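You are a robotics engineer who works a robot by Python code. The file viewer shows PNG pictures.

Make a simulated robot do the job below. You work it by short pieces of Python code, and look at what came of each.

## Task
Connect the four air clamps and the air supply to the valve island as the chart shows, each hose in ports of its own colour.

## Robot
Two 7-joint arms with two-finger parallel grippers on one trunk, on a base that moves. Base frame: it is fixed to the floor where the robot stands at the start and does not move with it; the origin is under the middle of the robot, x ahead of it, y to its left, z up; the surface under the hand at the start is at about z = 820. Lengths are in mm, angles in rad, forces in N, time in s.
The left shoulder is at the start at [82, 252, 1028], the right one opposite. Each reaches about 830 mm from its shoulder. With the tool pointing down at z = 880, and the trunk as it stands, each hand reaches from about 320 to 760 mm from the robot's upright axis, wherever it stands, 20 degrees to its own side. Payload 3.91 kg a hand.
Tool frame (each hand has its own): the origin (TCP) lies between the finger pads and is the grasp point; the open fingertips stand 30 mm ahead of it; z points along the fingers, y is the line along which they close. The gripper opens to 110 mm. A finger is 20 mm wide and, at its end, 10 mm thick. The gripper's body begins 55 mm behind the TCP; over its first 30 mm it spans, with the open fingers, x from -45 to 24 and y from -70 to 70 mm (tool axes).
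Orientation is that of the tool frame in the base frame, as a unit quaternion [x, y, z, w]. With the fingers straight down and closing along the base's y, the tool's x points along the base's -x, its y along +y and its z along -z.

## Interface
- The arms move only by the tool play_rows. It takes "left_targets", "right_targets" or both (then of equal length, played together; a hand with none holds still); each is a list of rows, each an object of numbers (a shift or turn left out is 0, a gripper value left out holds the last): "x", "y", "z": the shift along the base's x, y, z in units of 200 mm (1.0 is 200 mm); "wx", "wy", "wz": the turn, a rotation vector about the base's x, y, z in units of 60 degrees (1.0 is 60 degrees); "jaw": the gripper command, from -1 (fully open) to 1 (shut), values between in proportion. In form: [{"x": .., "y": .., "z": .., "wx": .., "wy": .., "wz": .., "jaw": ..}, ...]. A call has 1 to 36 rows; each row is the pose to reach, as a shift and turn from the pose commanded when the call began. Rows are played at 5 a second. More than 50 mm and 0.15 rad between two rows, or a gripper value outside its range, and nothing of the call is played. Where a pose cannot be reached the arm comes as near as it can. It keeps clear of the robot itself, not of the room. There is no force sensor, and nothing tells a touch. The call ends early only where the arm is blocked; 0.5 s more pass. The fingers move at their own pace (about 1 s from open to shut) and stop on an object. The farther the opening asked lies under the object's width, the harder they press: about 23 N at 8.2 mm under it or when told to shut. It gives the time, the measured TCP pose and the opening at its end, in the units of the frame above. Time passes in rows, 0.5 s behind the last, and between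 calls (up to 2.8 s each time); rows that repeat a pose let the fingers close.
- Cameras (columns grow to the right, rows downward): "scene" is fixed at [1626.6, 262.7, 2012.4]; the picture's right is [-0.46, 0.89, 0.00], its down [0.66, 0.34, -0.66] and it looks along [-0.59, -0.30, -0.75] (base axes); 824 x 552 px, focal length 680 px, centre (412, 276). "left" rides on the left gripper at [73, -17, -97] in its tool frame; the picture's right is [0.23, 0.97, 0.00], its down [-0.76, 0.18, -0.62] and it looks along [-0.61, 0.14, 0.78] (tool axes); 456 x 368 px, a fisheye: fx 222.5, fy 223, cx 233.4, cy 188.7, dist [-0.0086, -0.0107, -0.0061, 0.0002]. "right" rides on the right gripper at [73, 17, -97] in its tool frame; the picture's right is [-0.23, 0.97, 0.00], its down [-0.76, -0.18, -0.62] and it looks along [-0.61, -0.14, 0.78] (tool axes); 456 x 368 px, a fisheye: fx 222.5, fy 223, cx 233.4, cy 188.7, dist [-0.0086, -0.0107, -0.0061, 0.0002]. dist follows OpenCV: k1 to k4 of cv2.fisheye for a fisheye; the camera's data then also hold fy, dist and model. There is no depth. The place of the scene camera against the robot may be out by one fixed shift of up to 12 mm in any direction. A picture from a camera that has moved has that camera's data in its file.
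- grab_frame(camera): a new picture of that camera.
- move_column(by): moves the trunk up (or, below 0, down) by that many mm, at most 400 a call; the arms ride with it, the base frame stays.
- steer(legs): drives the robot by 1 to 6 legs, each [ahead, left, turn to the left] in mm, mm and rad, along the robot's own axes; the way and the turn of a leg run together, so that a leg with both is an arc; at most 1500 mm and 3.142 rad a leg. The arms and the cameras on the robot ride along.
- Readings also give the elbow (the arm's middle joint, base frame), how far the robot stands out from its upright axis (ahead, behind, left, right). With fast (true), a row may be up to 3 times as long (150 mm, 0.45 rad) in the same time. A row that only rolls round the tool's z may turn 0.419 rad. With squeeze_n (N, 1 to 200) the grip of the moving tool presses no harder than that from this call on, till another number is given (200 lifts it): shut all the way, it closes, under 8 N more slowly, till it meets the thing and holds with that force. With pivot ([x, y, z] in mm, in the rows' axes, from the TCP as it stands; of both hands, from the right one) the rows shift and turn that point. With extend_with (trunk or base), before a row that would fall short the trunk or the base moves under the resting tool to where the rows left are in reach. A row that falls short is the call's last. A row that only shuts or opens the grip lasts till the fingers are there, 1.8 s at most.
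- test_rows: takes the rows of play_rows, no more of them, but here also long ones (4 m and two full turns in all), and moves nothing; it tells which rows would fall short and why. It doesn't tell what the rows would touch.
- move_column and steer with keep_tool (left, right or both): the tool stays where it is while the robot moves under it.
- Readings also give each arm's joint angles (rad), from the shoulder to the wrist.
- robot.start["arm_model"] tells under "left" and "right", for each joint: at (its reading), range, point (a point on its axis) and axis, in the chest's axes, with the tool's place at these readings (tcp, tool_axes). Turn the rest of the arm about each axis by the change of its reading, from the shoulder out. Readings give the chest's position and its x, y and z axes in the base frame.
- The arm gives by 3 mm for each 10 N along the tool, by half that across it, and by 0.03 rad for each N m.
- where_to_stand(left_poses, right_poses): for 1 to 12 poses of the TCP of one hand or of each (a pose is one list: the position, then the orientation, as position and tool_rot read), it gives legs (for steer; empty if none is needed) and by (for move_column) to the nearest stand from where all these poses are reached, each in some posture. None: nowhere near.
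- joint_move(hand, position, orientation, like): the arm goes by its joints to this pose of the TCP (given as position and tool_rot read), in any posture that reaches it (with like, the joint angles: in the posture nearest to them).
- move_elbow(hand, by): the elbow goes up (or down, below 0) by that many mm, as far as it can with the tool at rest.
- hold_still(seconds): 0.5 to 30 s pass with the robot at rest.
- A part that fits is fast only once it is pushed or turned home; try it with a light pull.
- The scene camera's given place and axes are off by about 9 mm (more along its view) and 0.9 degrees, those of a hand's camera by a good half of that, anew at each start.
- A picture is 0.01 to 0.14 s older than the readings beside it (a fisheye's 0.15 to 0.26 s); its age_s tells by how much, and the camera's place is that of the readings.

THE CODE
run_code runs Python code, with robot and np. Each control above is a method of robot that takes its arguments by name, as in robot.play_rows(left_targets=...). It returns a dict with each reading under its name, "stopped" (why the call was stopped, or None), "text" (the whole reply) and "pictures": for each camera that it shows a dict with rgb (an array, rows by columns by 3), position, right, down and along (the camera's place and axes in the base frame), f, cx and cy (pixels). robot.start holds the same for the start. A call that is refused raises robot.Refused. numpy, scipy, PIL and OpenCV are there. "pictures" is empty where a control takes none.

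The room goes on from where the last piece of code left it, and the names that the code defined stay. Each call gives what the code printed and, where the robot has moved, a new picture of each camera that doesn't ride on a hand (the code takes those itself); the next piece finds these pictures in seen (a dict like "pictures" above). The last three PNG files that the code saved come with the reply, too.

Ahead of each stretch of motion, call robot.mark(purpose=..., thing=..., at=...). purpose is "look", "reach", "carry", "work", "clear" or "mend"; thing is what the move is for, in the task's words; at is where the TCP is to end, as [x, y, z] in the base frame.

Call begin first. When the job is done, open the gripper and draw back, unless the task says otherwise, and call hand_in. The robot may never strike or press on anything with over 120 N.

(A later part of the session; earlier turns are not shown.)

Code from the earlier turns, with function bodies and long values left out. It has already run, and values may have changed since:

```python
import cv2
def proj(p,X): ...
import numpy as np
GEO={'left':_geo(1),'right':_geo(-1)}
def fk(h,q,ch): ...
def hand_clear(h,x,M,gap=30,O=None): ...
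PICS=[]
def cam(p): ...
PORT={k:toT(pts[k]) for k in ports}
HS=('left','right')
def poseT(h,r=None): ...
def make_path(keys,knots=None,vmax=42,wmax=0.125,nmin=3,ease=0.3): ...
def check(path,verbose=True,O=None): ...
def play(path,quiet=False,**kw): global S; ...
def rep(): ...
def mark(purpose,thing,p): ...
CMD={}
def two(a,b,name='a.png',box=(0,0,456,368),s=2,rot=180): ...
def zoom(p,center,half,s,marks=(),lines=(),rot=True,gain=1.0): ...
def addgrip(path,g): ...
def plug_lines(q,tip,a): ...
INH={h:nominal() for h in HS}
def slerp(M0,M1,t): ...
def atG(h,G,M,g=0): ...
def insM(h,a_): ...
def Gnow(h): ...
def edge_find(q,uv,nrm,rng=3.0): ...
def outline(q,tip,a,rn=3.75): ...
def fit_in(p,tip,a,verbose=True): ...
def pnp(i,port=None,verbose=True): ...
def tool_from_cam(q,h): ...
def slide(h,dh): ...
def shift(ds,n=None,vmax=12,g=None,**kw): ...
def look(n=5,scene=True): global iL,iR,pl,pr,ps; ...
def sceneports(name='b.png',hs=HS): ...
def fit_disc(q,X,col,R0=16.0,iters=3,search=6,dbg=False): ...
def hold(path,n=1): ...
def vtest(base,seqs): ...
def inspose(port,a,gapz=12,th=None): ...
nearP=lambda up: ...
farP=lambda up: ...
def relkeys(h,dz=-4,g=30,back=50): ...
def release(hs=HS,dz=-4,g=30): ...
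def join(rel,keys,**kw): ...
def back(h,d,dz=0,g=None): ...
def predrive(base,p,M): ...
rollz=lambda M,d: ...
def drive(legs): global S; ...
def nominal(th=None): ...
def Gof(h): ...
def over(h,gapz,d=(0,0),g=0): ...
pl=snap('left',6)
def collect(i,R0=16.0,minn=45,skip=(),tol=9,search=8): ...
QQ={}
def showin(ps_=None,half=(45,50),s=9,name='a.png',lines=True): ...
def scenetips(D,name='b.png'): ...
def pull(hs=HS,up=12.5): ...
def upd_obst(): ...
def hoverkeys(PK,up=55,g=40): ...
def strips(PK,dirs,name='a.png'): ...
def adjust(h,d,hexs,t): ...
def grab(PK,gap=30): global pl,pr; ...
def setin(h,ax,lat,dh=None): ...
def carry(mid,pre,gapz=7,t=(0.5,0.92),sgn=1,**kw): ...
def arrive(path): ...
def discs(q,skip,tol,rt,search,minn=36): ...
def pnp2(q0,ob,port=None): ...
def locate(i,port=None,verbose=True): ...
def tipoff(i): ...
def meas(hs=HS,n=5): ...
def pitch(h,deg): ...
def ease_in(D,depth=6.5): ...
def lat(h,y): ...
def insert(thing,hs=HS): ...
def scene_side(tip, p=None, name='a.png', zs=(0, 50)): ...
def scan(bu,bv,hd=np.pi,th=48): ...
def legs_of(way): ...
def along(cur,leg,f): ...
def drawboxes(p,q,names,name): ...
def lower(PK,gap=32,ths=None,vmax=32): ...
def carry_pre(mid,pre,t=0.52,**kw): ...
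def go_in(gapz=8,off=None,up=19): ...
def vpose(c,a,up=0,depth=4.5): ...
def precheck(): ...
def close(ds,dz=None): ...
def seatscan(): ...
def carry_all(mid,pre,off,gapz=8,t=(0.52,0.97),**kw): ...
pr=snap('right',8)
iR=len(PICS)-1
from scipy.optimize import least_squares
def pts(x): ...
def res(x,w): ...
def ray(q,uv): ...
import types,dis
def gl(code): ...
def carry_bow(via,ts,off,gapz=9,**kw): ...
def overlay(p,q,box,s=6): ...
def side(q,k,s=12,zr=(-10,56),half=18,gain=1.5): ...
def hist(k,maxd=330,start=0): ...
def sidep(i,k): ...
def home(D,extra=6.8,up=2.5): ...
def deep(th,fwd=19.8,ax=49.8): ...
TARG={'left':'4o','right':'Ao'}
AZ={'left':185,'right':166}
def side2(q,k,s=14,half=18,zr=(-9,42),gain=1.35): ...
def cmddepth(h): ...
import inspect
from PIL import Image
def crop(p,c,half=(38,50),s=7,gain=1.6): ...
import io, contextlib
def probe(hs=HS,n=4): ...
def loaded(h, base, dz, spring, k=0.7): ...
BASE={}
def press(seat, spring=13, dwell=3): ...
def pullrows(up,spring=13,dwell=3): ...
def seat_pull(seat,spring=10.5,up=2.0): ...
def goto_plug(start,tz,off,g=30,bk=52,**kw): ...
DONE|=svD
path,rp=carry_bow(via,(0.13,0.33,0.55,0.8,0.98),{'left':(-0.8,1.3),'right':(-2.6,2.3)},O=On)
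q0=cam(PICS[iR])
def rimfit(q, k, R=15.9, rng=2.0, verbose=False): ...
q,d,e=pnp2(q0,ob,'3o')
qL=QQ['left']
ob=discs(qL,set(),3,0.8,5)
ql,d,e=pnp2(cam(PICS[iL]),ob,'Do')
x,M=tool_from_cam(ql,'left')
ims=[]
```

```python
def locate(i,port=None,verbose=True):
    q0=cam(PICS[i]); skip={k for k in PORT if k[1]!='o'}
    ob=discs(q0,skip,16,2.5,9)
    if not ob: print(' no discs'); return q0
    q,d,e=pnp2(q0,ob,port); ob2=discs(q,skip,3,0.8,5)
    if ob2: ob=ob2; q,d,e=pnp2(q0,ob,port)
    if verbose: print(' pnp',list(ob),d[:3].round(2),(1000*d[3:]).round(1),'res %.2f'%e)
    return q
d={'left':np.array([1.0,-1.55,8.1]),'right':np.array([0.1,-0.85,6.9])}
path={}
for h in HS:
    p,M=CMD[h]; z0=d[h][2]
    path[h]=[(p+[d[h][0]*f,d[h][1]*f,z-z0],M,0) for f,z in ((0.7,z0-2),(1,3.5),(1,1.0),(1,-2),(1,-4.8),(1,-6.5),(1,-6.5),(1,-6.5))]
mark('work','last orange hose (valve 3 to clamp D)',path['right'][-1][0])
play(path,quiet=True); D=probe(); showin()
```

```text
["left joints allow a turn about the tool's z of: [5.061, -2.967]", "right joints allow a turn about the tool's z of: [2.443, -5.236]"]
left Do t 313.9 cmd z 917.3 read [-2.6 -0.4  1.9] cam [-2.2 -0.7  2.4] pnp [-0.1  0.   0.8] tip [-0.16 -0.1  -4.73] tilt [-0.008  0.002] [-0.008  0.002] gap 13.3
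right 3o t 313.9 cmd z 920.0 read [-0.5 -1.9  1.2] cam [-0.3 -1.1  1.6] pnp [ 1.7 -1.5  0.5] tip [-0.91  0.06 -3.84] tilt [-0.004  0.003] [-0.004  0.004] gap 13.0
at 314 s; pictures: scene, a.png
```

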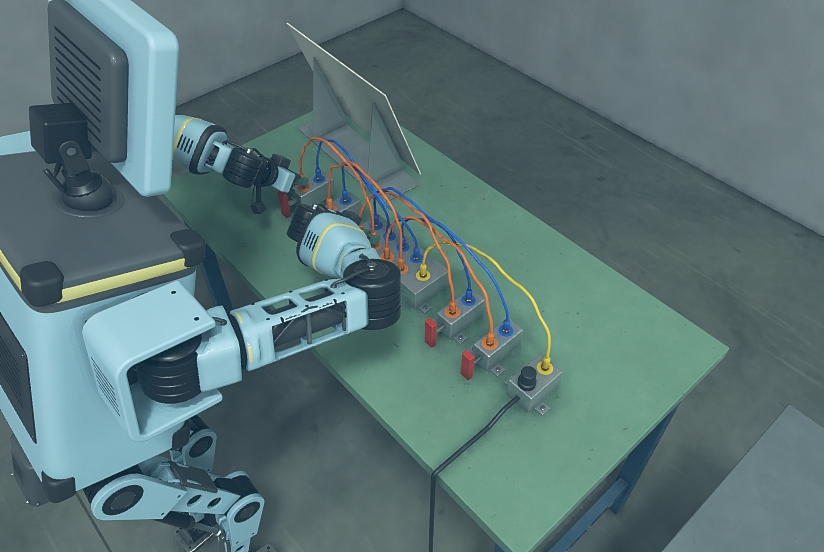

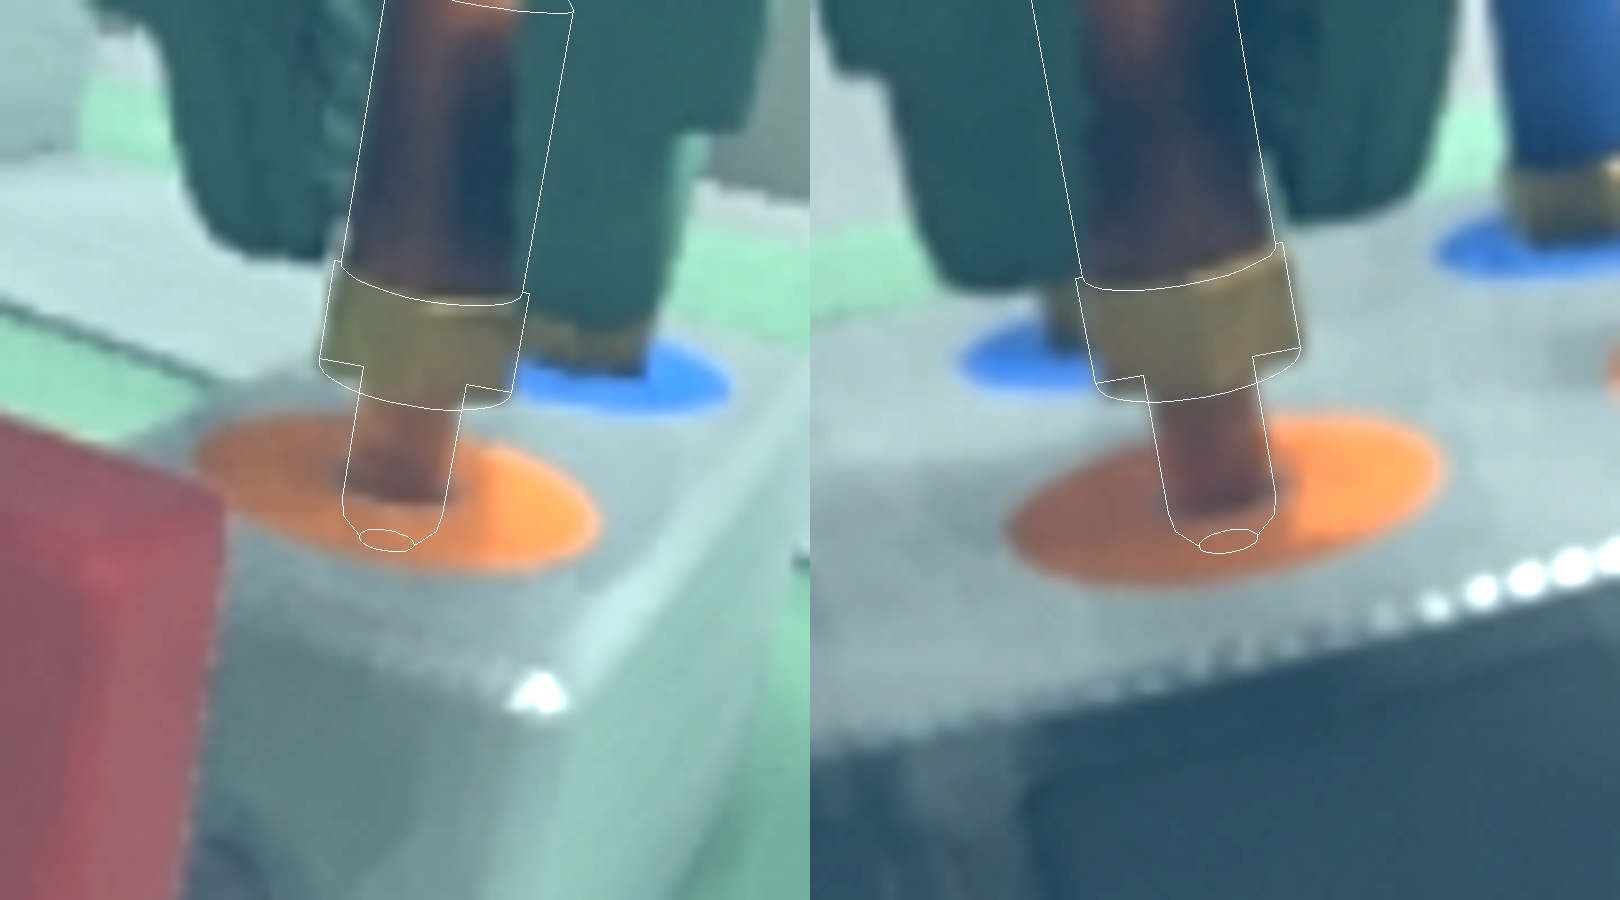

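```python
path=press({'left':7.4,'right':7.5},spring=10,dwell=2)
mark('work','last orange hose (valve 3 to clamp D)',BASE['right'][0])
play(path,quiet=True); D=probe(); showin()
Image.fromarray(np.hstack([side2(QQ['left'],k,s=11,half=14) for k in ('Do','Co')]+[side2(QQ['right'],k,s=11,half=14) for k in ('4o','3o','2o')])).save('b.png')
```

```text
["left joints allow a turn about the tool's z of: [5.061, -2.967]", "right joints allow a turn about the tool's z of: [2.443, -5.236]"]
left Do t 315.2 cmd z 899.9 read [0.5 1.2 8.8] cam [ 1.   0.9 10.5] pnp [1.6 1.1 8.3] tip [ -0.73   0.33 -14.64] tilt [-0.007 -0.001] [-0.007 -0.001] gap 13.2
right 3o t 315.2 cmd z 902.5 read [ 2.5 -0.7  8.1] cam [ 2.  -1.   8.4] pnp [ 4.3 -1.8  7.6] tip [ -0.62  -0.31 -14.28] tilt [-0.002  0.001] [-0.003  0.001] gap 13.0
at 315 s; pictures: scene, a.png, b.png
```

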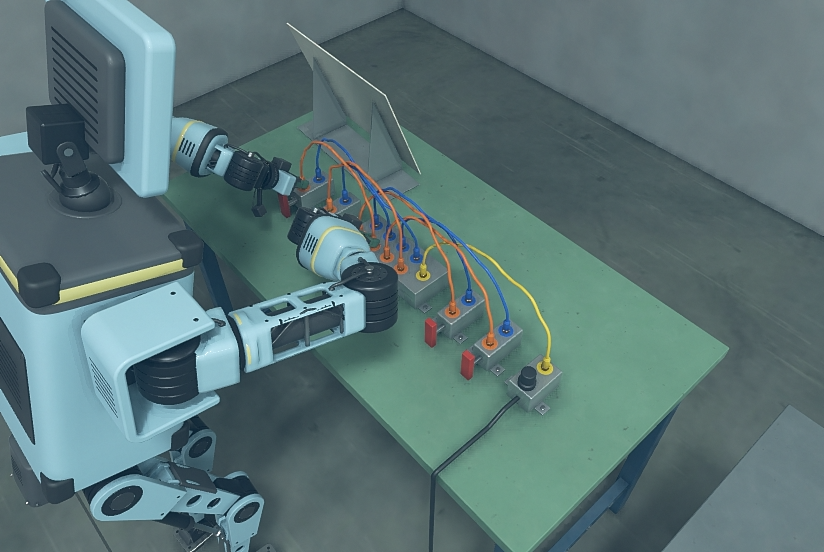

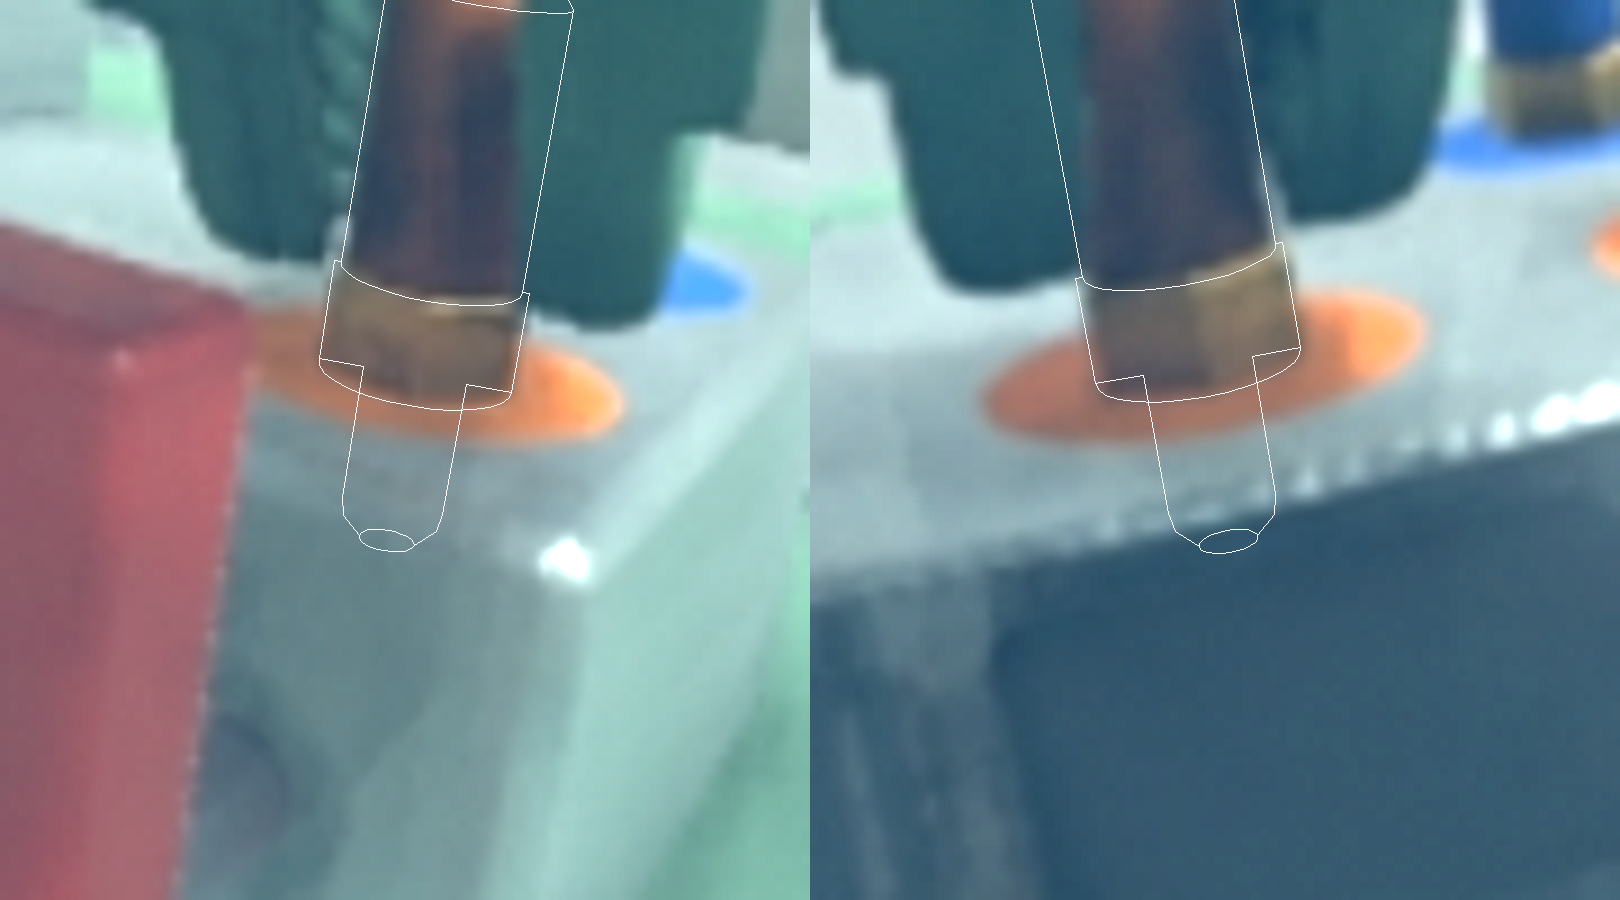

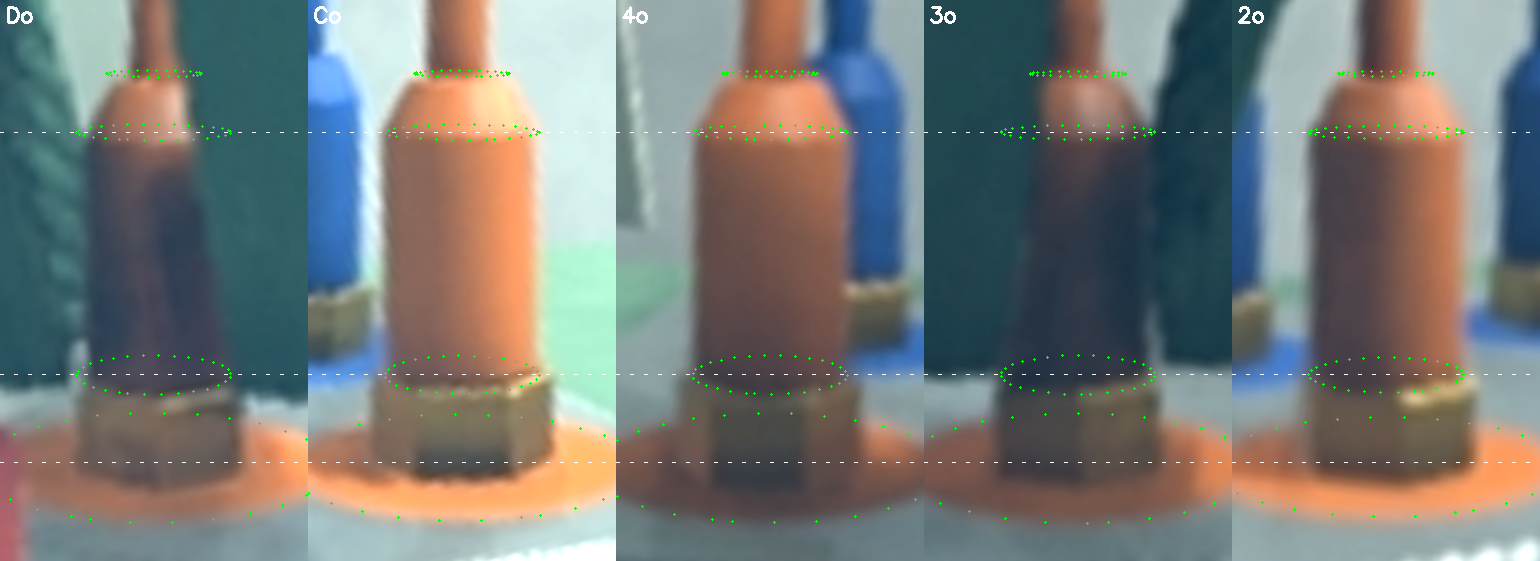

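```python
for h,dz in (('left',-0.9),('right',-1.2)): BASE[h]=(BASE[h][0]+[0,0,dz],BASE[h][1])
mark('work','last orange hose (valve 3 to clamp D)',BASE['right'][0]+[0,0,2])
play(pullrows({'left':2.0,'right':2.0},spring=9,dwell=3),quiet=True); D=probe()
Image.fromarray(np.hstack([side2(QQ['left'],k,s=11,half=14) for k in ('Do','Co')]+[side2(QQ['right'],k,s=11,half=14) for k in ('4o','3o','2o')])).save('b.png')
```

```text
["left joints allow a turn about the tool's z of: [5.236, -2.967]", "right joints allow a turn about the tool's z of: [2.443, -5.236]"]
left Do t 316.7 cmd z 911.0 read [-2.6  0.5 -2.1] cam [-2.3  0.5 -1.4] pnp [-0.3 -0.1 -2.5] tip [  0.42  -0.26 -14.4 ] tilt [0. 0.] [-0.     0.001] gap 13.2
right 3o t 316.7 cmd z 913.3 read [-0.7 -0.6 -2.3] cam [-1.   0.1 -1.3] pnp [ 1.1 -1.6 -2.9] tip [ -0.49  -0.17 -14.2 ] tilt [ 0.005 -0.   ] [ 0.006 -0.   ] gap 13.0
at 317 s; pictures: scene, b.png
```

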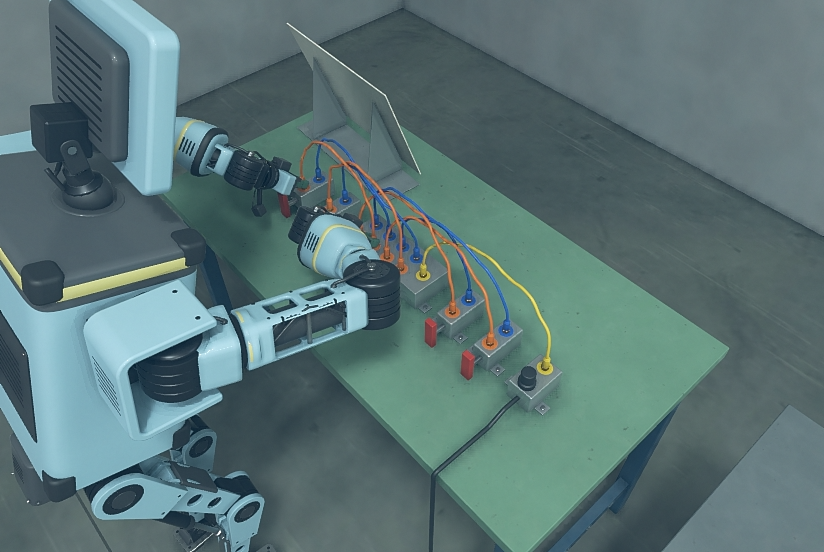

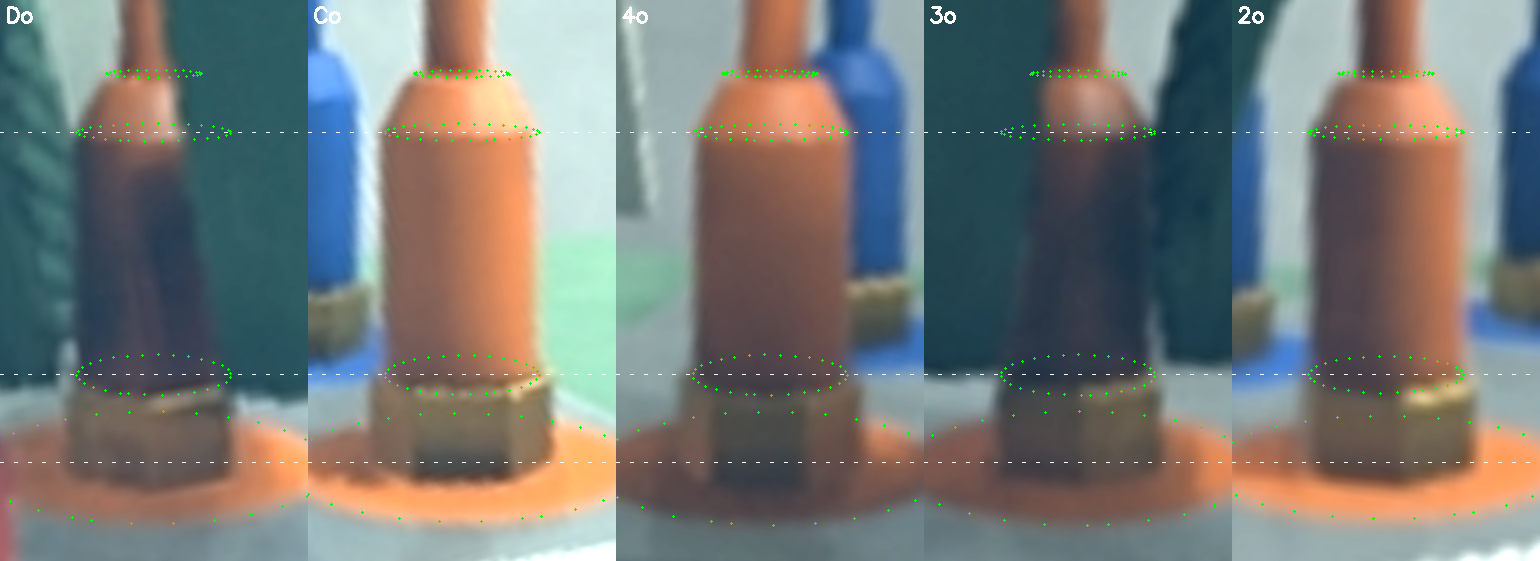

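```python
n={h:loaded(h,BASE[h],-2.5,2.5) for h in HS}
mark('clear','last orange hose (valve 3 to clamp D)',n['right'][0])
play({h:[n[h],n[h],(n[h][0],n[h][1],30)] for h in HS},quiet=True); DONE|={'Do','3o'}; upd_obst(); D=probe(n=8)
top=np.hstack([side2(QQ['left'],k,s=11,half=12) for k in ('Do','Db','Co','Cb','4o','4b')])
bot=np.hstack([side2(QQ['right'],k,s=11,half=12) for k in ('Co','4o','3o','2o','1o','Iy')])
Image.fromarray(np.vstack([top,bot])).save('b.png'); two(pl,pr,'c.png')
```

```text
["left joints allow a turn about the tool's z of: [5.236, -2.967]", "right joints allow a turn about the tool's z of: [2.443, -5.236]"]
left Do t 318.0 cmd z 906.5 read [-0.2 -0.1  0.7] cam [-0.1 -0.4  0.9] pnp [ 0.5  0.  -0.8] tip [  0.64  -0.32 -17.45] tilt [0.009 0.001] [0.008 0.002] gap 30.3
right 3o t 318.0 cmd z 908.8 read [-0.2  0.1  1. ] cam [-0.3 -0.6  1.6] pnp [ 2.  -1.3  0.1] tip [ -0.87   0.14 -15.54] tilt [0.    0.001] [0.002 0.001] gap 29.9
at 318 s; pictures: scene, b.png, c.png
```

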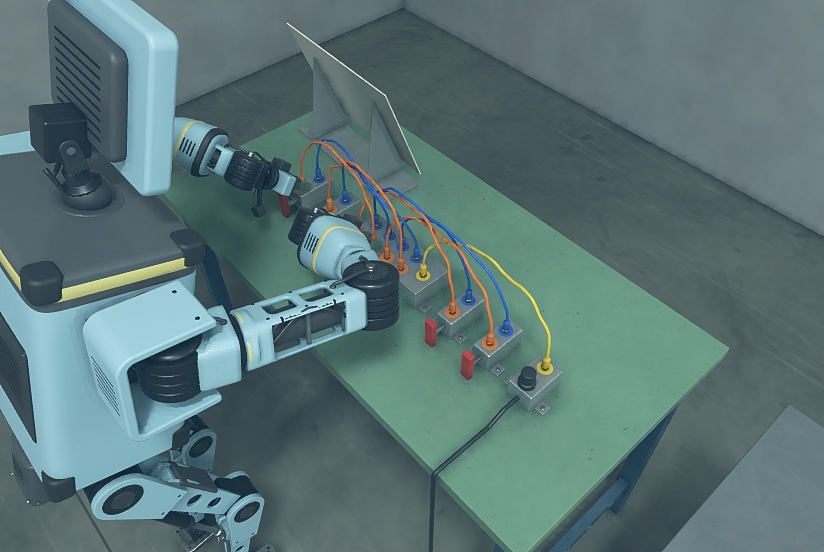

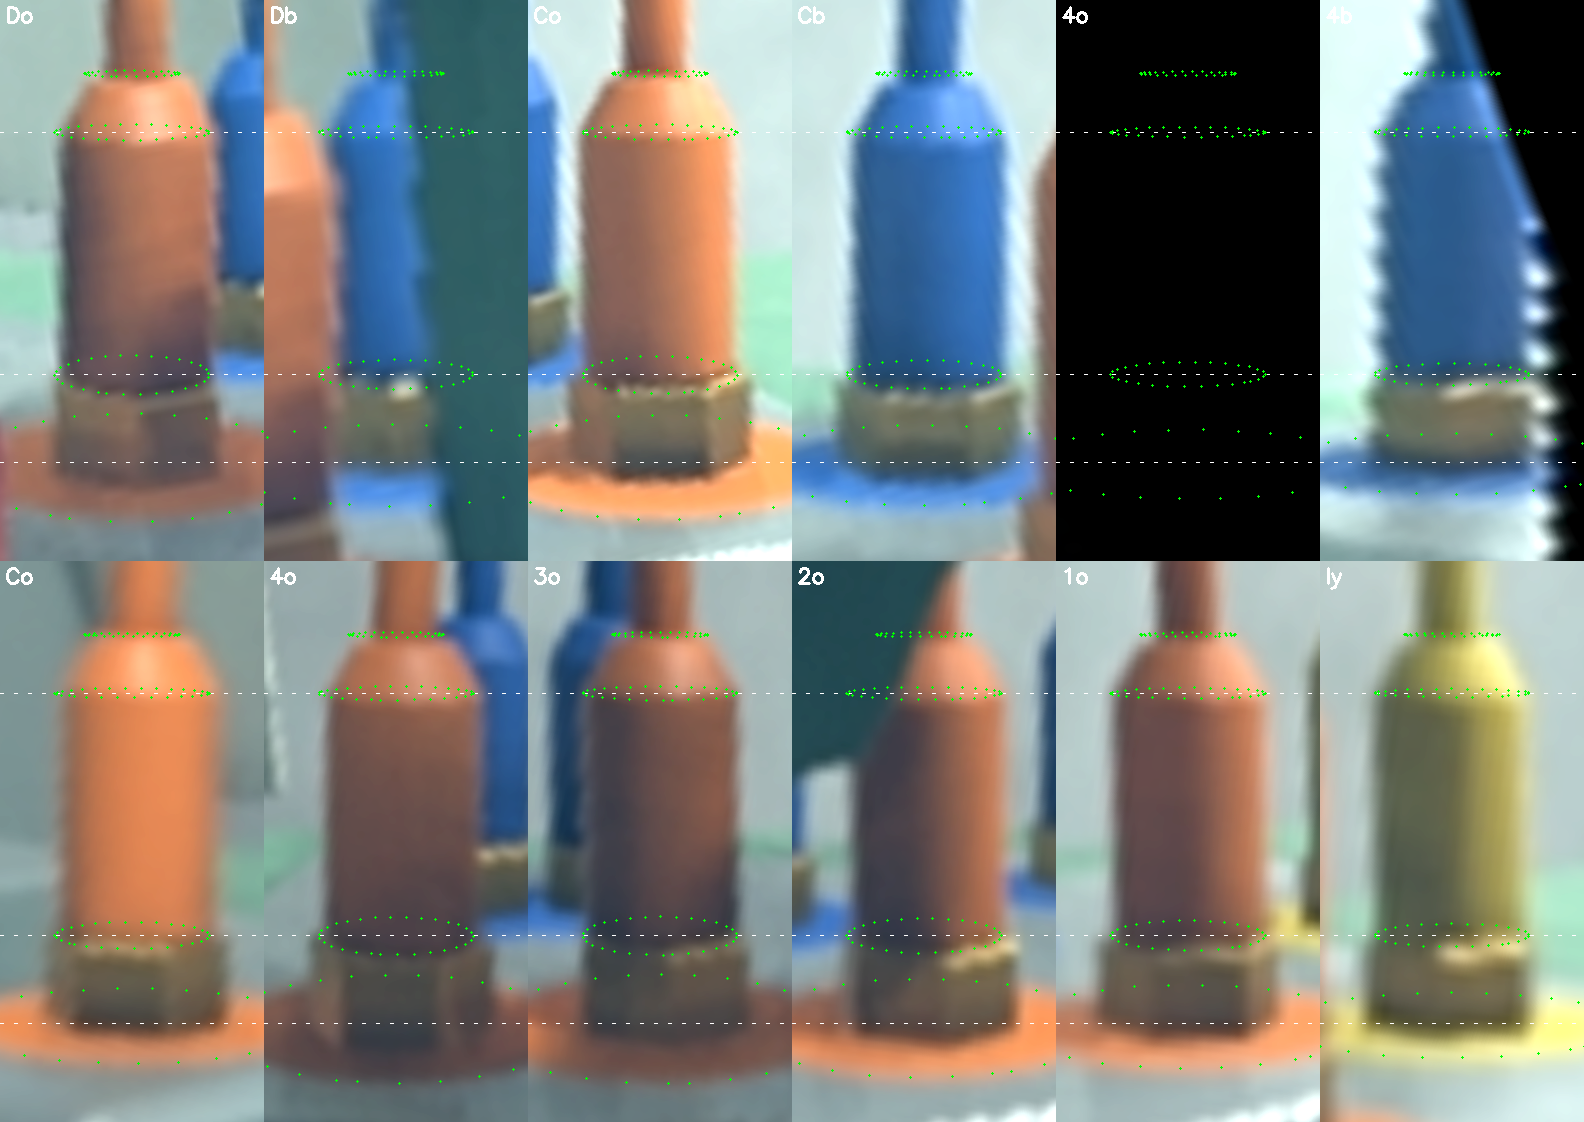

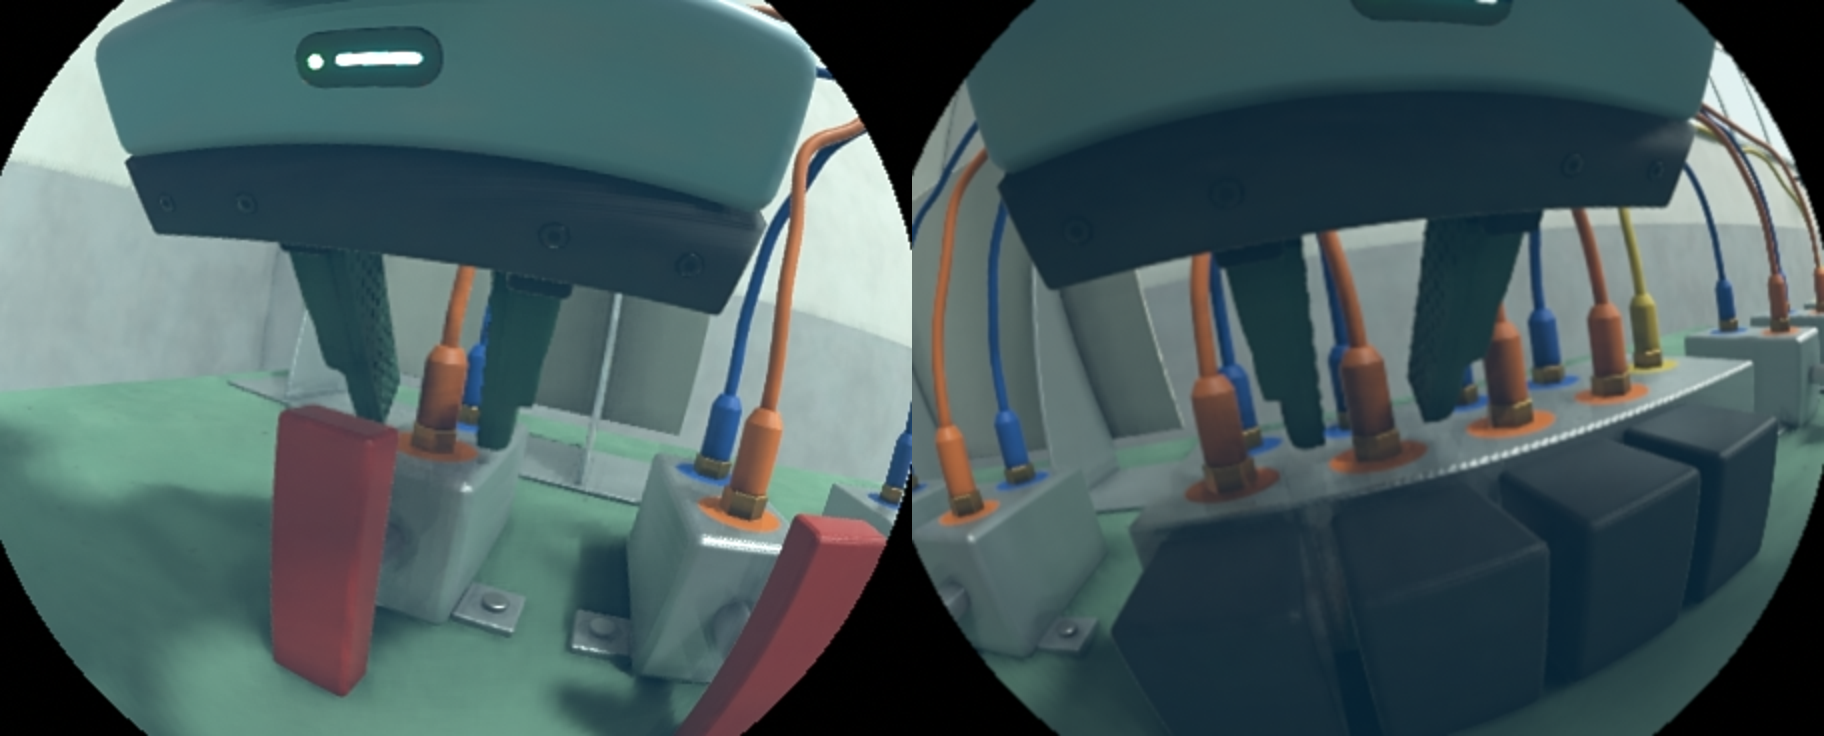

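```python
from scipy.ndimage import gaussian_filter1d
def locall(i):
    q0=cam(PICS[i]); ob=discs(q0,set(),16,2.5,9)
    if len(ob)<2: return None,None
    q,d,e=pnp2(q0,ob); ob=discs(q,set(),3,0.9,5)
    if len(ob)<2: return None,None
    q,d,e=pnp2(q0,ob); return q,ob
def height(q,k):
    c=PORT[k]; r_=q['position']-c; a0=np.arctan2(r_[1],r_[0]); zz=np.arange(25,35.01,0.05); est=[]
    for da in np.radians([-30,-20,-10,0,10,20,30]):
        X=c+np.stack([7*np.cos(a0+da)+0*zz,7*np.sin(a0+da)+0*zz,zz],1); uv=proj(q,X).astype(np.float32)
        v=cv2.remap(q['rgb'].astype(np.float32),uv[None,:,0],uv[None,:,1],cv2.INTER_CUBIC)[0]
        m=v.mean(0); ok={'o':m[0]>1.25*m[2] ,'b':m[2]>1.5*m[0],'y':m[1]>1.2*m[2]}[k[1]]
        g=gaussian_filter1d(v.sum(1),6,order=1); g[:45]=0; g[-45:]=0; j=np.argmax(g)
        if ok and g[j]>1.0 and 46<j<len(zz)-47: est.append(zz[j]-30)
    return (np.median(est),np.std(est),len(est)) if len(est)>=5 else None
T0={'4o':285,'Ao':279,'Co':298,'1o':298,'Do':318,'3o':318}
RES={k:[] for k in PORT}; seenp=set()
for i in range(215,len(PICS)):
    p=PICS[i]
    if p['cam']=='scene': continue
    t=p['S']['clock']; key=(p['cam'],t)
    if key in seenp or t<225: continue
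    seenp.add(key); q,ob=locall(i)
    if q is None: continue
    for k in PORT:
        r_=PORT[k]-q['position']; R_=np.linalg.norm(r_)
        if t<T0.get(k,225) or R_>290 or r_@q['along']/R_<0.62 or -r_[2]/R_>0.55: continue
        hh=height(q,k)
        if hh and hh[1]<0.3: RES[k].append((hh[0],R_,p['cam'][0],t,k in ob))
for k,v in RES.items():
    if v: a=np.array([x[0] for x in v]); print(k,'n',len(a),'median %.2f sd %.2f'%(np.median(a),a.std()),[(round(x[0],2),int(x[1]),x[2],int(x[3])) for x in v[-4:]])
    else: print(k,'none')
```

```text
Db n 10 median 0.18 sd 0.45 [(np.float64(0.1), 248, 'l', 288), (np.float64(-0.1), 249, 'l', 292), (np.float64(0.3), 248, 'l', 295), (np.float64(0.05), 247, 'l', 298)]
Cb n 22 median -0.30 sd 0.15 [(np.float64(-0.25), 242, 'r', 313), (np.float64(-0.15), 239, 'r', 315), (np.float64(-0.15), 240, 'r', 316), (np.float64(-0.25), 239, 'r', 318)]
4b n 41 median 0.13 sd 0.21 [(np.float64(-0.05), 226, 'r', 296), (np.float64(0.3), 204, 'l', 298), (np.float64(0.15), 225, 'r', 298), (np.float64(0.35), 198, 'r', 312)]
3b n 53 median -0.05 sd 0.17 [(np.float64(0.0), 226, 'l', 296), (np.float64(-0.1), 203, 'r', 296), (np.float64(-0.05), 225, 'l', 298), (np.float64(-0.05), 203, 'r', 298)]
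2b n 26 median -0.05 sd 0.13 [(np.float64(0.08), 207, 'l', 281), (np.float64(-0.27), 205, 'l', 283), (np.float64(0.1), 194, 'r', 291), (np.float64(-0.05), 193, 'r', 292)]
1b n 22 median 0.20 sd 0.18 [(np.float64(0.4), 225, 'r', 313), (np.float64(0.1), 223, 'r', 315), (np.float64(0.0), 222, 'r', 316), (np.float64(-0.05), 222, 'r', 318)]
Bb n 34 median 0.03 sd 0.19 [(np.float64(0.1), 267, 'r', 291), (np.float64(0.25), 265, 'r', 295), (np.float64(0.25), 265, 'r', 296), (np.float64(-0.1), 264, 'r', 298)]
Ab n 1 median -0.65 sd 0.00 [(np.float64(-0.65), 280, 'r', 235)]
Do none
Co n 3 median 0.45 sd 0.04 [(np.float64(0.4), 152, 'l', 298), (np.float64(0.5), 166, 'l', 312), (np.float64(0.45), 163, 'l', 313)]
4o n 16 median 0.00 sd 0.18 [(np.float64(0.15), 149, 'r', 313), (np.float64(0.05), 146, 'r', 315), (np.float64(0.05), 146, 'r', 316), (np.float64(-0.1), 145, 'r', 318)]
3o n 1 median 0.50 sd 0.00 [(np.float64(0.5), 144, 'r', 318)]
2o n 35 median 0.00 sd 0.12 [(np.float64(0.2), 165, 'r', 312), (np.float64(0.25), 162, 'r', 313), (np.float64(0.25), 159, 'r', 315), (np.float64(0.0), 159, 'r', 316)]
1o n 7 median 0.05 sd 0.14 [(np.float64(0.05), 187, 'r', 313), (np.float64(0.05), 185, 'r', 315), (np.float64(0.15), 185, 'r', 316), (np.float64(0.15), 184, 'r', 318)]
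Bo n 33 median 0.00 sd 0.13 [(np.float64(0.2), 236, 'r', 292), (np.float64(0.15), 235, 'r', 295), (np.float64(0.05), 234, 'r', 296), (np.float64(0.08), 233, 'r', 298)]
Ao n 3 median -0.05 sd 0.06 [(np.float64(-0.15), 142, 'r', 279), (np.float64(0.0), 143, 'r', 281), (np.float64(-0.05), 143, 'r', 283)]
Iy n 24 median 0.08 sd 0.12 [(np.float64(0.2), 236, 'r', 313), (np.float64(0.35), 234, 'r', 315), (np.float64(0.15), 234, 'r', 316), (np.float64(0.05), 233, 'r', 318)]
Sy n 13 median -0.40 sd 0.14 [(np.float64(-0.45), 238, 'r', 277), (np.float64(-0.2), 238, 'r', 279), (np.float64(-0.55), 239, 'r', 281), (np.float64(-0.45), 239, 'r', 283)]
at 318 s; pictures: none, as the robot has not moved
```

```python
def height2(q,k,das=(-30,-20,-10,0,10,20,30)):
    c=PORT[k]; r_=q['position']-c; a0=np.arctan2(r_[1],r_[0]); zz=np.arange(25,35.01,0.05); est=[]
    for da in np.radians(das):
        X=c+np.stack([7*np.cos(a0+da)+0*zz,7*np.sin(a0+da)+0*zz,zz],1); uv=proj(q,X).astype(np.float32)
        v=cv2.remap(q['rgb'].astype(np.float32),uv[None,:,0],uv[None,:,1],cv2.INTER_CUBIC)[0]
        g=gaussian_filter1d(v.sum(1),6,order=1); g[:35]=0; g[-35:]=0; est.append(zz[np.argmax(g)]-30)
    return np.round(est,2)
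seenp=set()
for i in range(245,len(PICS)):
    p=PICS[i]
    if p['cam']!='left' or p['S']['clock'] in seenp: continue
    t=p['S']['clock']; seenp.add(t)
    if not(246<t<256 or 283<t<290 or 294<t<299 or t>312): continue
    q,ob=locall(i)
    if q is None: print(t,'no fix'); continue
    with contextlib.redirect_stdout(io.StringIO()):
        try: f=rimfit(q,'Co')
        except Exception: f=np.zeros(3)
    hh=height2(q,'Co'); print(t,'gap',p['S']['left_finger_gap'],list(ob),'rim',f.round(2),'h %.2f'%np.median(hh),hh, 'Do %.2f'%np.median(height2(q,'Do')) if t>315 else '')
```

```text
246.2 gap 12.8 ['4o', '3o'] rim [ 2.27  0.97 15.62] h -0.80 [-0.75 -1.15 -1.   -0.8  -0.7  -1.45  0.4 ] 
247.1 no fix
247.6 gap 12.8 ['Do', 'Co', '4o', '3o'] rim [-0.25 -0.14 16.02] h 0.75 [0.95 0.7  0.55 0.75 1.   1.2  0.45] 
248.2 gap 12.8 ['Do', 'Co', '4o', '3o'] rim [-0.21 -0.03 15.95] h 0.90 [0.9  0.7  0.55 0.8  1.   1.1  1.55] 
249.1 gap 12.8 ['Do', 'Co', '4o', '3o'] rim [-0.19 -0.08 15.89] h 0.85 [0.95 0.75 0.6  0.85 1.05 1.25 0.4 ] 
250.1 gap 30.1 ['Do', 'Co', '4o', '3o'] rim [-0.16 -0.01 15.93] h 0.75 [0.9  0.75 0.7  0.9  1.05 0.65 0.45] 
251.8 gap 30.1 ['Do', 'Co', '4o', '3o'] rim [-0.1  -0.09 15.92] h 0.75 [0.8  1.   0.65 0.6  0.75 0.85 0.35] 
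253.0 gap 30.1 ['Do', 'Co', '4o', '3o'] rim [-0.24  0.02 15.88] h 0.65 [0.6  0.8  1.   0.65 0.5  0.6  0.7 ] 
253.9 gap 30.1 ['Do', 'Co', '4o', '3o'] rim [-0.24 -0.03 15.83] h 0.70 [0.6  0.8  1.   0.65 0.55 0.7  0.75] 
254.6 no fix
283.8 gap 13.2 ['3b', 'Co', '4o', '3o', '2o', '1o'] rim [-0.1 -0.1 16. ] h 0.75 [0.75 0.9  1.05 1.05 0.5  0.5  0.6 ] 
288.9 gap 30.0 ['Do', 'Co', '4o', '3o'] rim [-0.16  0.01 15.8 ] h 0.75 [0.75 1.   0.5  0.6  0.75 0.85 0.4 ] 
295.0 gap 12.9 ['Do', 'Co', '4o', '3o'] rim [-0.2  -0.11 15.9 ] h 0.45 [ 0.55  0.45  0.25  0.5   0.7   0.4  -0.3 ] 
296.3 gap 12.9 ['4b', 'Do', 'Co', '4o', '3o'] rim [-0.33 -0.01 15.92] h 0.50 [0.5  0.7  0.35 0.35 0.6  0.55 0.  ] 
298.3 gap 30.1 ['Do', 'Co', '4o', '3o'] rim [-0.11  0.07 15.84] h 0.40 [0.4  0.25 0.45 0.6  0.4  0.15 0.25] 
312.2 gap 13.3 ['Do', 'Co'] rim [-0.12 -0.04 15.85] h 0.50 [0.5  0.4  0.4  0.45 0.55 0.5  0.75] 
313.9 gap 13.3 ['Do', 'Co'] rim [-0.24 -0.09 15.84] h 0.45 [0.45 0.4  0.45 0.55 0.4  0.55 0.7 ] 
315.2 no fix
316.7 no fix
318.0 no fix
at 318 s; pictures: none, as the robot has not moved
```

```python
t_,a_=deep(48); INH['left']=(t_+0.6*a_,a_); TARG['left']='Co'; AZ['left']=190
l0=(*CMD['left'],30); keys=goto_plug({'left':l0},{'left':-12.4},{'left':(-0.8,0.9)})
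p,M=CMD['right']; b=p-62*M[:,2]
keys['right']=[(p-30*M[:,2],M,30),(p-52*M[:,2],M,30),(b+[22,25,22],M,45),(b+[42,58,40],M,55),(b+[52,80,48],M,60)]
path=hold(make_path(keys,vmax=30,ease=0.25),2); rp=check(path)
for a,b in zip(path['left'],path['right']):
    print(a[0].round(1),b[0].round(),round(b[2]),[(int(c[0]),c[1]) for c in (hand_clear('left',a[0],a[1],30),hand_clear('right',b[0],b[1],b[2]))])
```

```text
Traceback (most recent call last):
  File "code201", line 5, in <module>
    path=hold(make_path(keys,vmax=30,ease=0.25),2); rp=check(path)
                                                       ~~~~~^^^^^^
ValueError: matmul: Input operand 1 does not have enough dimensions (has 0, gufunc core with signature (n?,k),(k,m?)->(n?,m?) requires 1)
at 318 s; pictures: none, as the robot has not moved
```

```python
import traceback, types
def gl(f,seen=None):
    seen=seen if seen is not None else {}
    def names(co):
        out={i.argval for i in dis.get_instructions(co) if i.opname=='LOAD_GLOBAL'}
        for c in co.co_consts:
            if isinstance(c,types.CodeType): out|=names(c)
        return out
    for nme in names(f.__code__):
        if nme in seen or nme not in globals(): continue
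        v=globals()[nme]; seen[nme]=v
        if isinstance(v,types.FunctionType) and v.__globals__ is globals(): gl(v,seen)
    return seen
for fn in (check,play,mark,rep,make_path,hand_clear,poseT):
    print(fn.__name__,{k:type(v).__name__ for k,v in gl(fn).items() if not isinstance(v,(types.FunctionType,types.ModuleType))})
try: check(path)
except Exception: traceback.print_exc()
```

```text
check {'S': 'dict', 'OBST': 'dict', 'robot': 'Robot', 'LO': 'ndarray', 'HI': 'ndarray', 'GAP': 'dict', 'R': 'type', 'CMD': 'dict', 'RT': 'ndarray', 'HS': 'tuple', 'T0': 'dict', 'I3': 'ndarray', 'GEO': 'dict'}
play {'HS': 'tuple', 'RT': 'ndarray', 'R': 'type', 'S': 'dict', 'OBST': 'dict', 'T0': 'dict', 'I3': 'ndarray', 'GEO': 'dict', 'CMD': 'dict', 'robot': 'Robot', 'GAP': 'dict'}
mark {'robot': 'Robot', 'RT': 'ndarray'}
rep {'HS': 'tuple', 'RT': 'ndarray', 'R': 'type', 'S': 'dict', 'OBST': 'dict', 'T0': 'dict', 'I3': 'ndarray', 'GEO': 'dict', 'CMD': 'dict'}
make_path {'R': 'type', 'PchipInterpolator': 'type', 'GAP': 'dict', 'CMD': 'dict'}
hand_clear {'OBST': 'dict'}
poseT {'RT': 'ndarray', 'R': 'type', 'S': 'dict'}
Traceback (most recent call last):
  File "code202", line 16, in <module>
    try: check(path)
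         ~~~~~^^^^^^
  File "<string>", line 50, in check
  File "<string>", line 30, in ik
  File "<string>", line 18, in fk
ValueError: matmul: Input operand 1 does not have enough dimensions (has 0, gufunc core with signature (n?,k),(k,m?)->(n?,m?) requires 1)
at 318 s; pictures: none, as the robot has not moved
```

```python
dis.dis(fk)
print({k:type(v).__name__ for k,v in gl(fk).items()})
print({h:(type(GEO[h]), [np.shape(x) for x in GEO[h]] if not isinstance(GEO[h],dict) else list(GEO[h])) for h in GEO})
print(robot.start['arm_model']['left'])
```

```text
12           RESUME                   0

 13           LOAD_GLOBAL              0 (GEO)
              LOAD_FAST                0 (h)
              BINARY_SUBSCR
              UNPACK_SEQUENCE          5
              STORE_FAST_STORE_FAST   52 (pts, ax)
              STORE_FAST_STORE_FAST   86 (K, K2)
              STORE_FAST_LOAD_FAST   114 (tcp, ch)
              LOAD_CONST               1 (0)
              BINARY_SUBSCR
              LOAD_ATTR                3 (copy + NULL|self)
              CALL                     0
              STORE_FAST_LOAD_FAST   130 (t, ch)
              LOAD_CONST               2 (1)
              BINARY_SUBSCR
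              STORE_FAST               9 (Rm)
              LOAD_GLOBAL              4 (np)
              LOAD_ATTR                6 (empty)
              PUSH_NULL
              LOAD_CONST               3 ((7, 3))
              CALL                     1
              STORE_FAST              10 (P)
              LOAD_GLOBAL              4 (np)
              LOAD_ATTR                6 (empty)
              PUSH_NULL
              LOAD_CONST               3 ((7, 3))
              CALL                     1
              STORE_FAST              11 (A)

 14           LOAD_GLOBAL              4 (np)
              LOAD_ATTR                8 (sin)
              PUSH_NULL
              LOAD_FAST                1 (q)
              CALL                     1
              STORE_FAST              12 (s)
              LOAD_CONST               2 (1)
              LOAD_GLOBAL              4 (np)
              LOAD_ATTR               10 (cos)
              PUSH_NULL
              LOAD_FAST                1 (q)
              CALL                     1
              BINARY_OP               10 (-)
              STORE_FAST              13 (c)

 15           LOAD_GLOBAL             13 (range + NULL)
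              LOAD_CONST               4 (7)
              CALL                     1
              GET_ITER
      L1:     FOR_ITER                65 (to L2)
              STORE_FAST              14 (i)

 16           LOAD_FAST_LOAD_FAST    147 (Rm, pts)
              LOAD_FAST               14 (i)
              BINARY_SUBSCR
              BINARY_OP                4 (@)
              LOAD_FAST                8 (t)
              BINARY_OP                0 (+)
              LOAD_FAST_LOAD_FAST    174 (P, i)
              STORE_SUBSCR
              LOAD_FAST_LOAD_FAST    148 (Rm, ax)
              LOAD_FAST               14 (i)
              BINARY_SUBSCR
              BINARY_OP                4 (@)
              LOAD_FAST_LOAD_FAST    190 (A, i)
              STORE_SUBSCR

 17           LOAD_FAST                9 (Rm)
              LOAD_GLOBAL             14 (I3)
              LOAD_FAST_LOAD_FAST    206 (s, i)
              BINARY_SUBSCR
              LOAD_FAST_LOAD_FAST     94 (K, i)
              BINARY_SUBSCR
              BINARY_OP                5 (*)
              BINARY_OP                0 (+)
              LOAD_FAST_LOAD_FAST    222 (c, i)
              BINARY_SUBSCR
              LOAD_FAST_LOAD_FAST    110 (K2, i)
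              BINARY_SUBSCR
              BINARY_OP                5 (*)
              BINARY_OP                0 (+)
              BINARY_OP                4 (@)
              STORE_FAST_LOAD_FAST   154 (Rm, P)
              LOAD_FAST               14 (i)
              BINARY_SUBSCR
              LOAD_FAST_LOAD_FAST    147 (Rm, pts)
              LOAD_FAST               14 (i)
              BINARY_SUBSCR
              BINARY_OP                4 (@)
              BINARY_OP               10 (-)
              STORE_FAST               8 (t)
              JUMP_BACKWARD           67 (to L1)

 15   L2:     END_FOR
              POP_TOP

 18           LOAD_FAST_LOAD_FAST    151 (Rm, tcp)
              BINARY_OP                4 (@)
              LOAD_FAST                8 (t)
              BINARY_OP                0 (+)
              LOAD_FAST                9 (Rm)
              LOAD_GLOBAL             16 (T0)
              BINARY_OP                4 (@)
              LOAD_FAST_LOAD_FAST    171 (P, A)
              BUILD_TUPLE              4
              RETURN_VALUE
{'T0': 'dict', 'I3': 'ndarray', 'np': 'module', 'GEO': 'dict'}
{'left': (<class 'tuple'>, [(7, 3), (7, 3), (7, 3, 3), (7, 3, 3), (3,)]), 'right': (<class 'tuple'>, [(7, 3), (7, 3), (7, 3, 3), (7, 3, 3), (3,)])}
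{'at': [2.76931, 0.2796, -1.19764, 1.60832, 2.23873, -2.0101, 1.5975], 'range': [[-1.15192, 2.96706], [-0.40143, 2.56563], [-2.56563, 2.56563], [0.03491, 2.51327], [-2.86234, 2.86234], [-2.00713, 2.00713], [-3.00197, 3.00197]], 'point': [[20.0, 182.0, 0.0], [20.0, 252.0, 0.0], [54.9, 279.6, 89.4], [129.0, 317.0, 309.1], [113.7, 235.3, 369.6], [59.6, 46.3, 440.2], [90.5, 46.3, 394.8]], 'axis': [[0.0, -1.0, 0.0], [-0.9315, 0.0, 0.3637], [-0.3496, -0.276, -0.8953], [0.904, -0.3504, -0.2449], [0.2591, 0.9047, -0.3381], [-0.8269, 0.0269, -0.5617], [-0.5619, 0.0, 0.8272]], 'slides': [False, False, False, False, False, False, False], 'tcp': [166.3, 46.3, 283.1], 'tool_axes': [[-0.8272, 0.0002, -0.5619], [0.0002, 1.0, 0.0001], [0.5619, 0.0, -0.8272]]}
at 318 s; pictures: none, as the robot has not moved
```

```python
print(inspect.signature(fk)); T0=np.eye(3); Ts={}
for h in HS:
    am=robot.start['arm_model'][h]; _,Rm_,_,_=fk(h,np.array(am['at']),(np.zeros(3),np.eye(3))); Ts[h]=Rm_.T@np.array(am['tool_axes']).T; print(h,Ts[h].round(3).tolist())
T0=np.round(Ts['left']); assert np.allclose(T0,Ts['left'],atol=0.01) and np.allclose(T0,Ts['right'],atol=0.01)
rep(); rp=check(path)
for a_l,a_r in zip(path['left'],path['right']):
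    print(a_l[0].round(1),a_r[0].round(),round(a_r[2]),[(int(c[0]),c[1]) for c in (hand_clear('left',a_l[0],a_l[1],30),hand_clear('right',a_r[0],a_r[1],a_r[2]))])
```

```text
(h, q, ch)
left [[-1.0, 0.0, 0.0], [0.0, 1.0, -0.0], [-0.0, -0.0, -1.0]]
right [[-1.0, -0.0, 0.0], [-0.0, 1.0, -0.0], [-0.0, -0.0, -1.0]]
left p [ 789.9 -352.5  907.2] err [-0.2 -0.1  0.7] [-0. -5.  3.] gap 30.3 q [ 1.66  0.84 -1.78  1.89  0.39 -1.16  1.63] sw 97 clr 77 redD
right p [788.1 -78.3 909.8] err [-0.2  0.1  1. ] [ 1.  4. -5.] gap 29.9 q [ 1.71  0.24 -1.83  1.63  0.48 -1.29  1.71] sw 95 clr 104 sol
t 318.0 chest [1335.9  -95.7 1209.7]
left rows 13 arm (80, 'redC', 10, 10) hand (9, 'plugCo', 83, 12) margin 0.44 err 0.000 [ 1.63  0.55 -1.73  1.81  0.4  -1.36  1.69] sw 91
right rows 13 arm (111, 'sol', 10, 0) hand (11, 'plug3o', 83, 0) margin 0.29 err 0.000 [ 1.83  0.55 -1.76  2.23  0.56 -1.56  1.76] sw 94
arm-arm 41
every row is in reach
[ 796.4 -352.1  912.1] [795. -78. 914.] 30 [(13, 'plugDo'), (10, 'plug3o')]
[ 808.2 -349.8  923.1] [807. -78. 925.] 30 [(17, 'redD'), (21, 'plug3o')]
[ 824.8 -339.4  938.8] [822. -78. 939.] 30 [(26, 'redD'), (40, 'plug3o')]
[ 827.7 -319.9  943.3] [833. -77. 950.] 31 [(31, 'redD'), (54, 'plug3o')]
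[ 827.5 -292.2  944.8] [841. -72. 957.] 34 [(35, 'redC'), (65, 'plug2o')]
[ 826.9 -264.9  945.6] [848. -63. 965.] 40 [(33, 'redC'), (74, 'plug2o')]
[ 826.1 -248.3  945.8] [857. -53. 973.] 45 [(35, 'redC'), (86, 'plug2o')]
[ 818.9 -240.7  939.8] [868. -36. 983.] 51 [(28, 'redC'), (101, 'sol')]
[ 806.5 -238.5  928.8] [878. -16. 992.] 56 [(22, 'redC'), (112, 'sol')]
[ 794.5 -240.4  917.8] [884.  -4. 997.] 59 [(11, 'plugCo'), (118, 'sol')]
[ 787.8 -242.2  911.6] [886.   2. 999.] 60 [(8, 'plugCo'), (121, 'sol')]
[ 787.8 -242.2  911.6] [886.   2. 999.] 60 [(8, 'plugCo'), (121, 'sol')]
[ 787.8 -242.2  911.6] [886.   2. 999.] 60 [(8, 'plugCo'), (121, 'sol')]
at 318 s; pictures: scene
```

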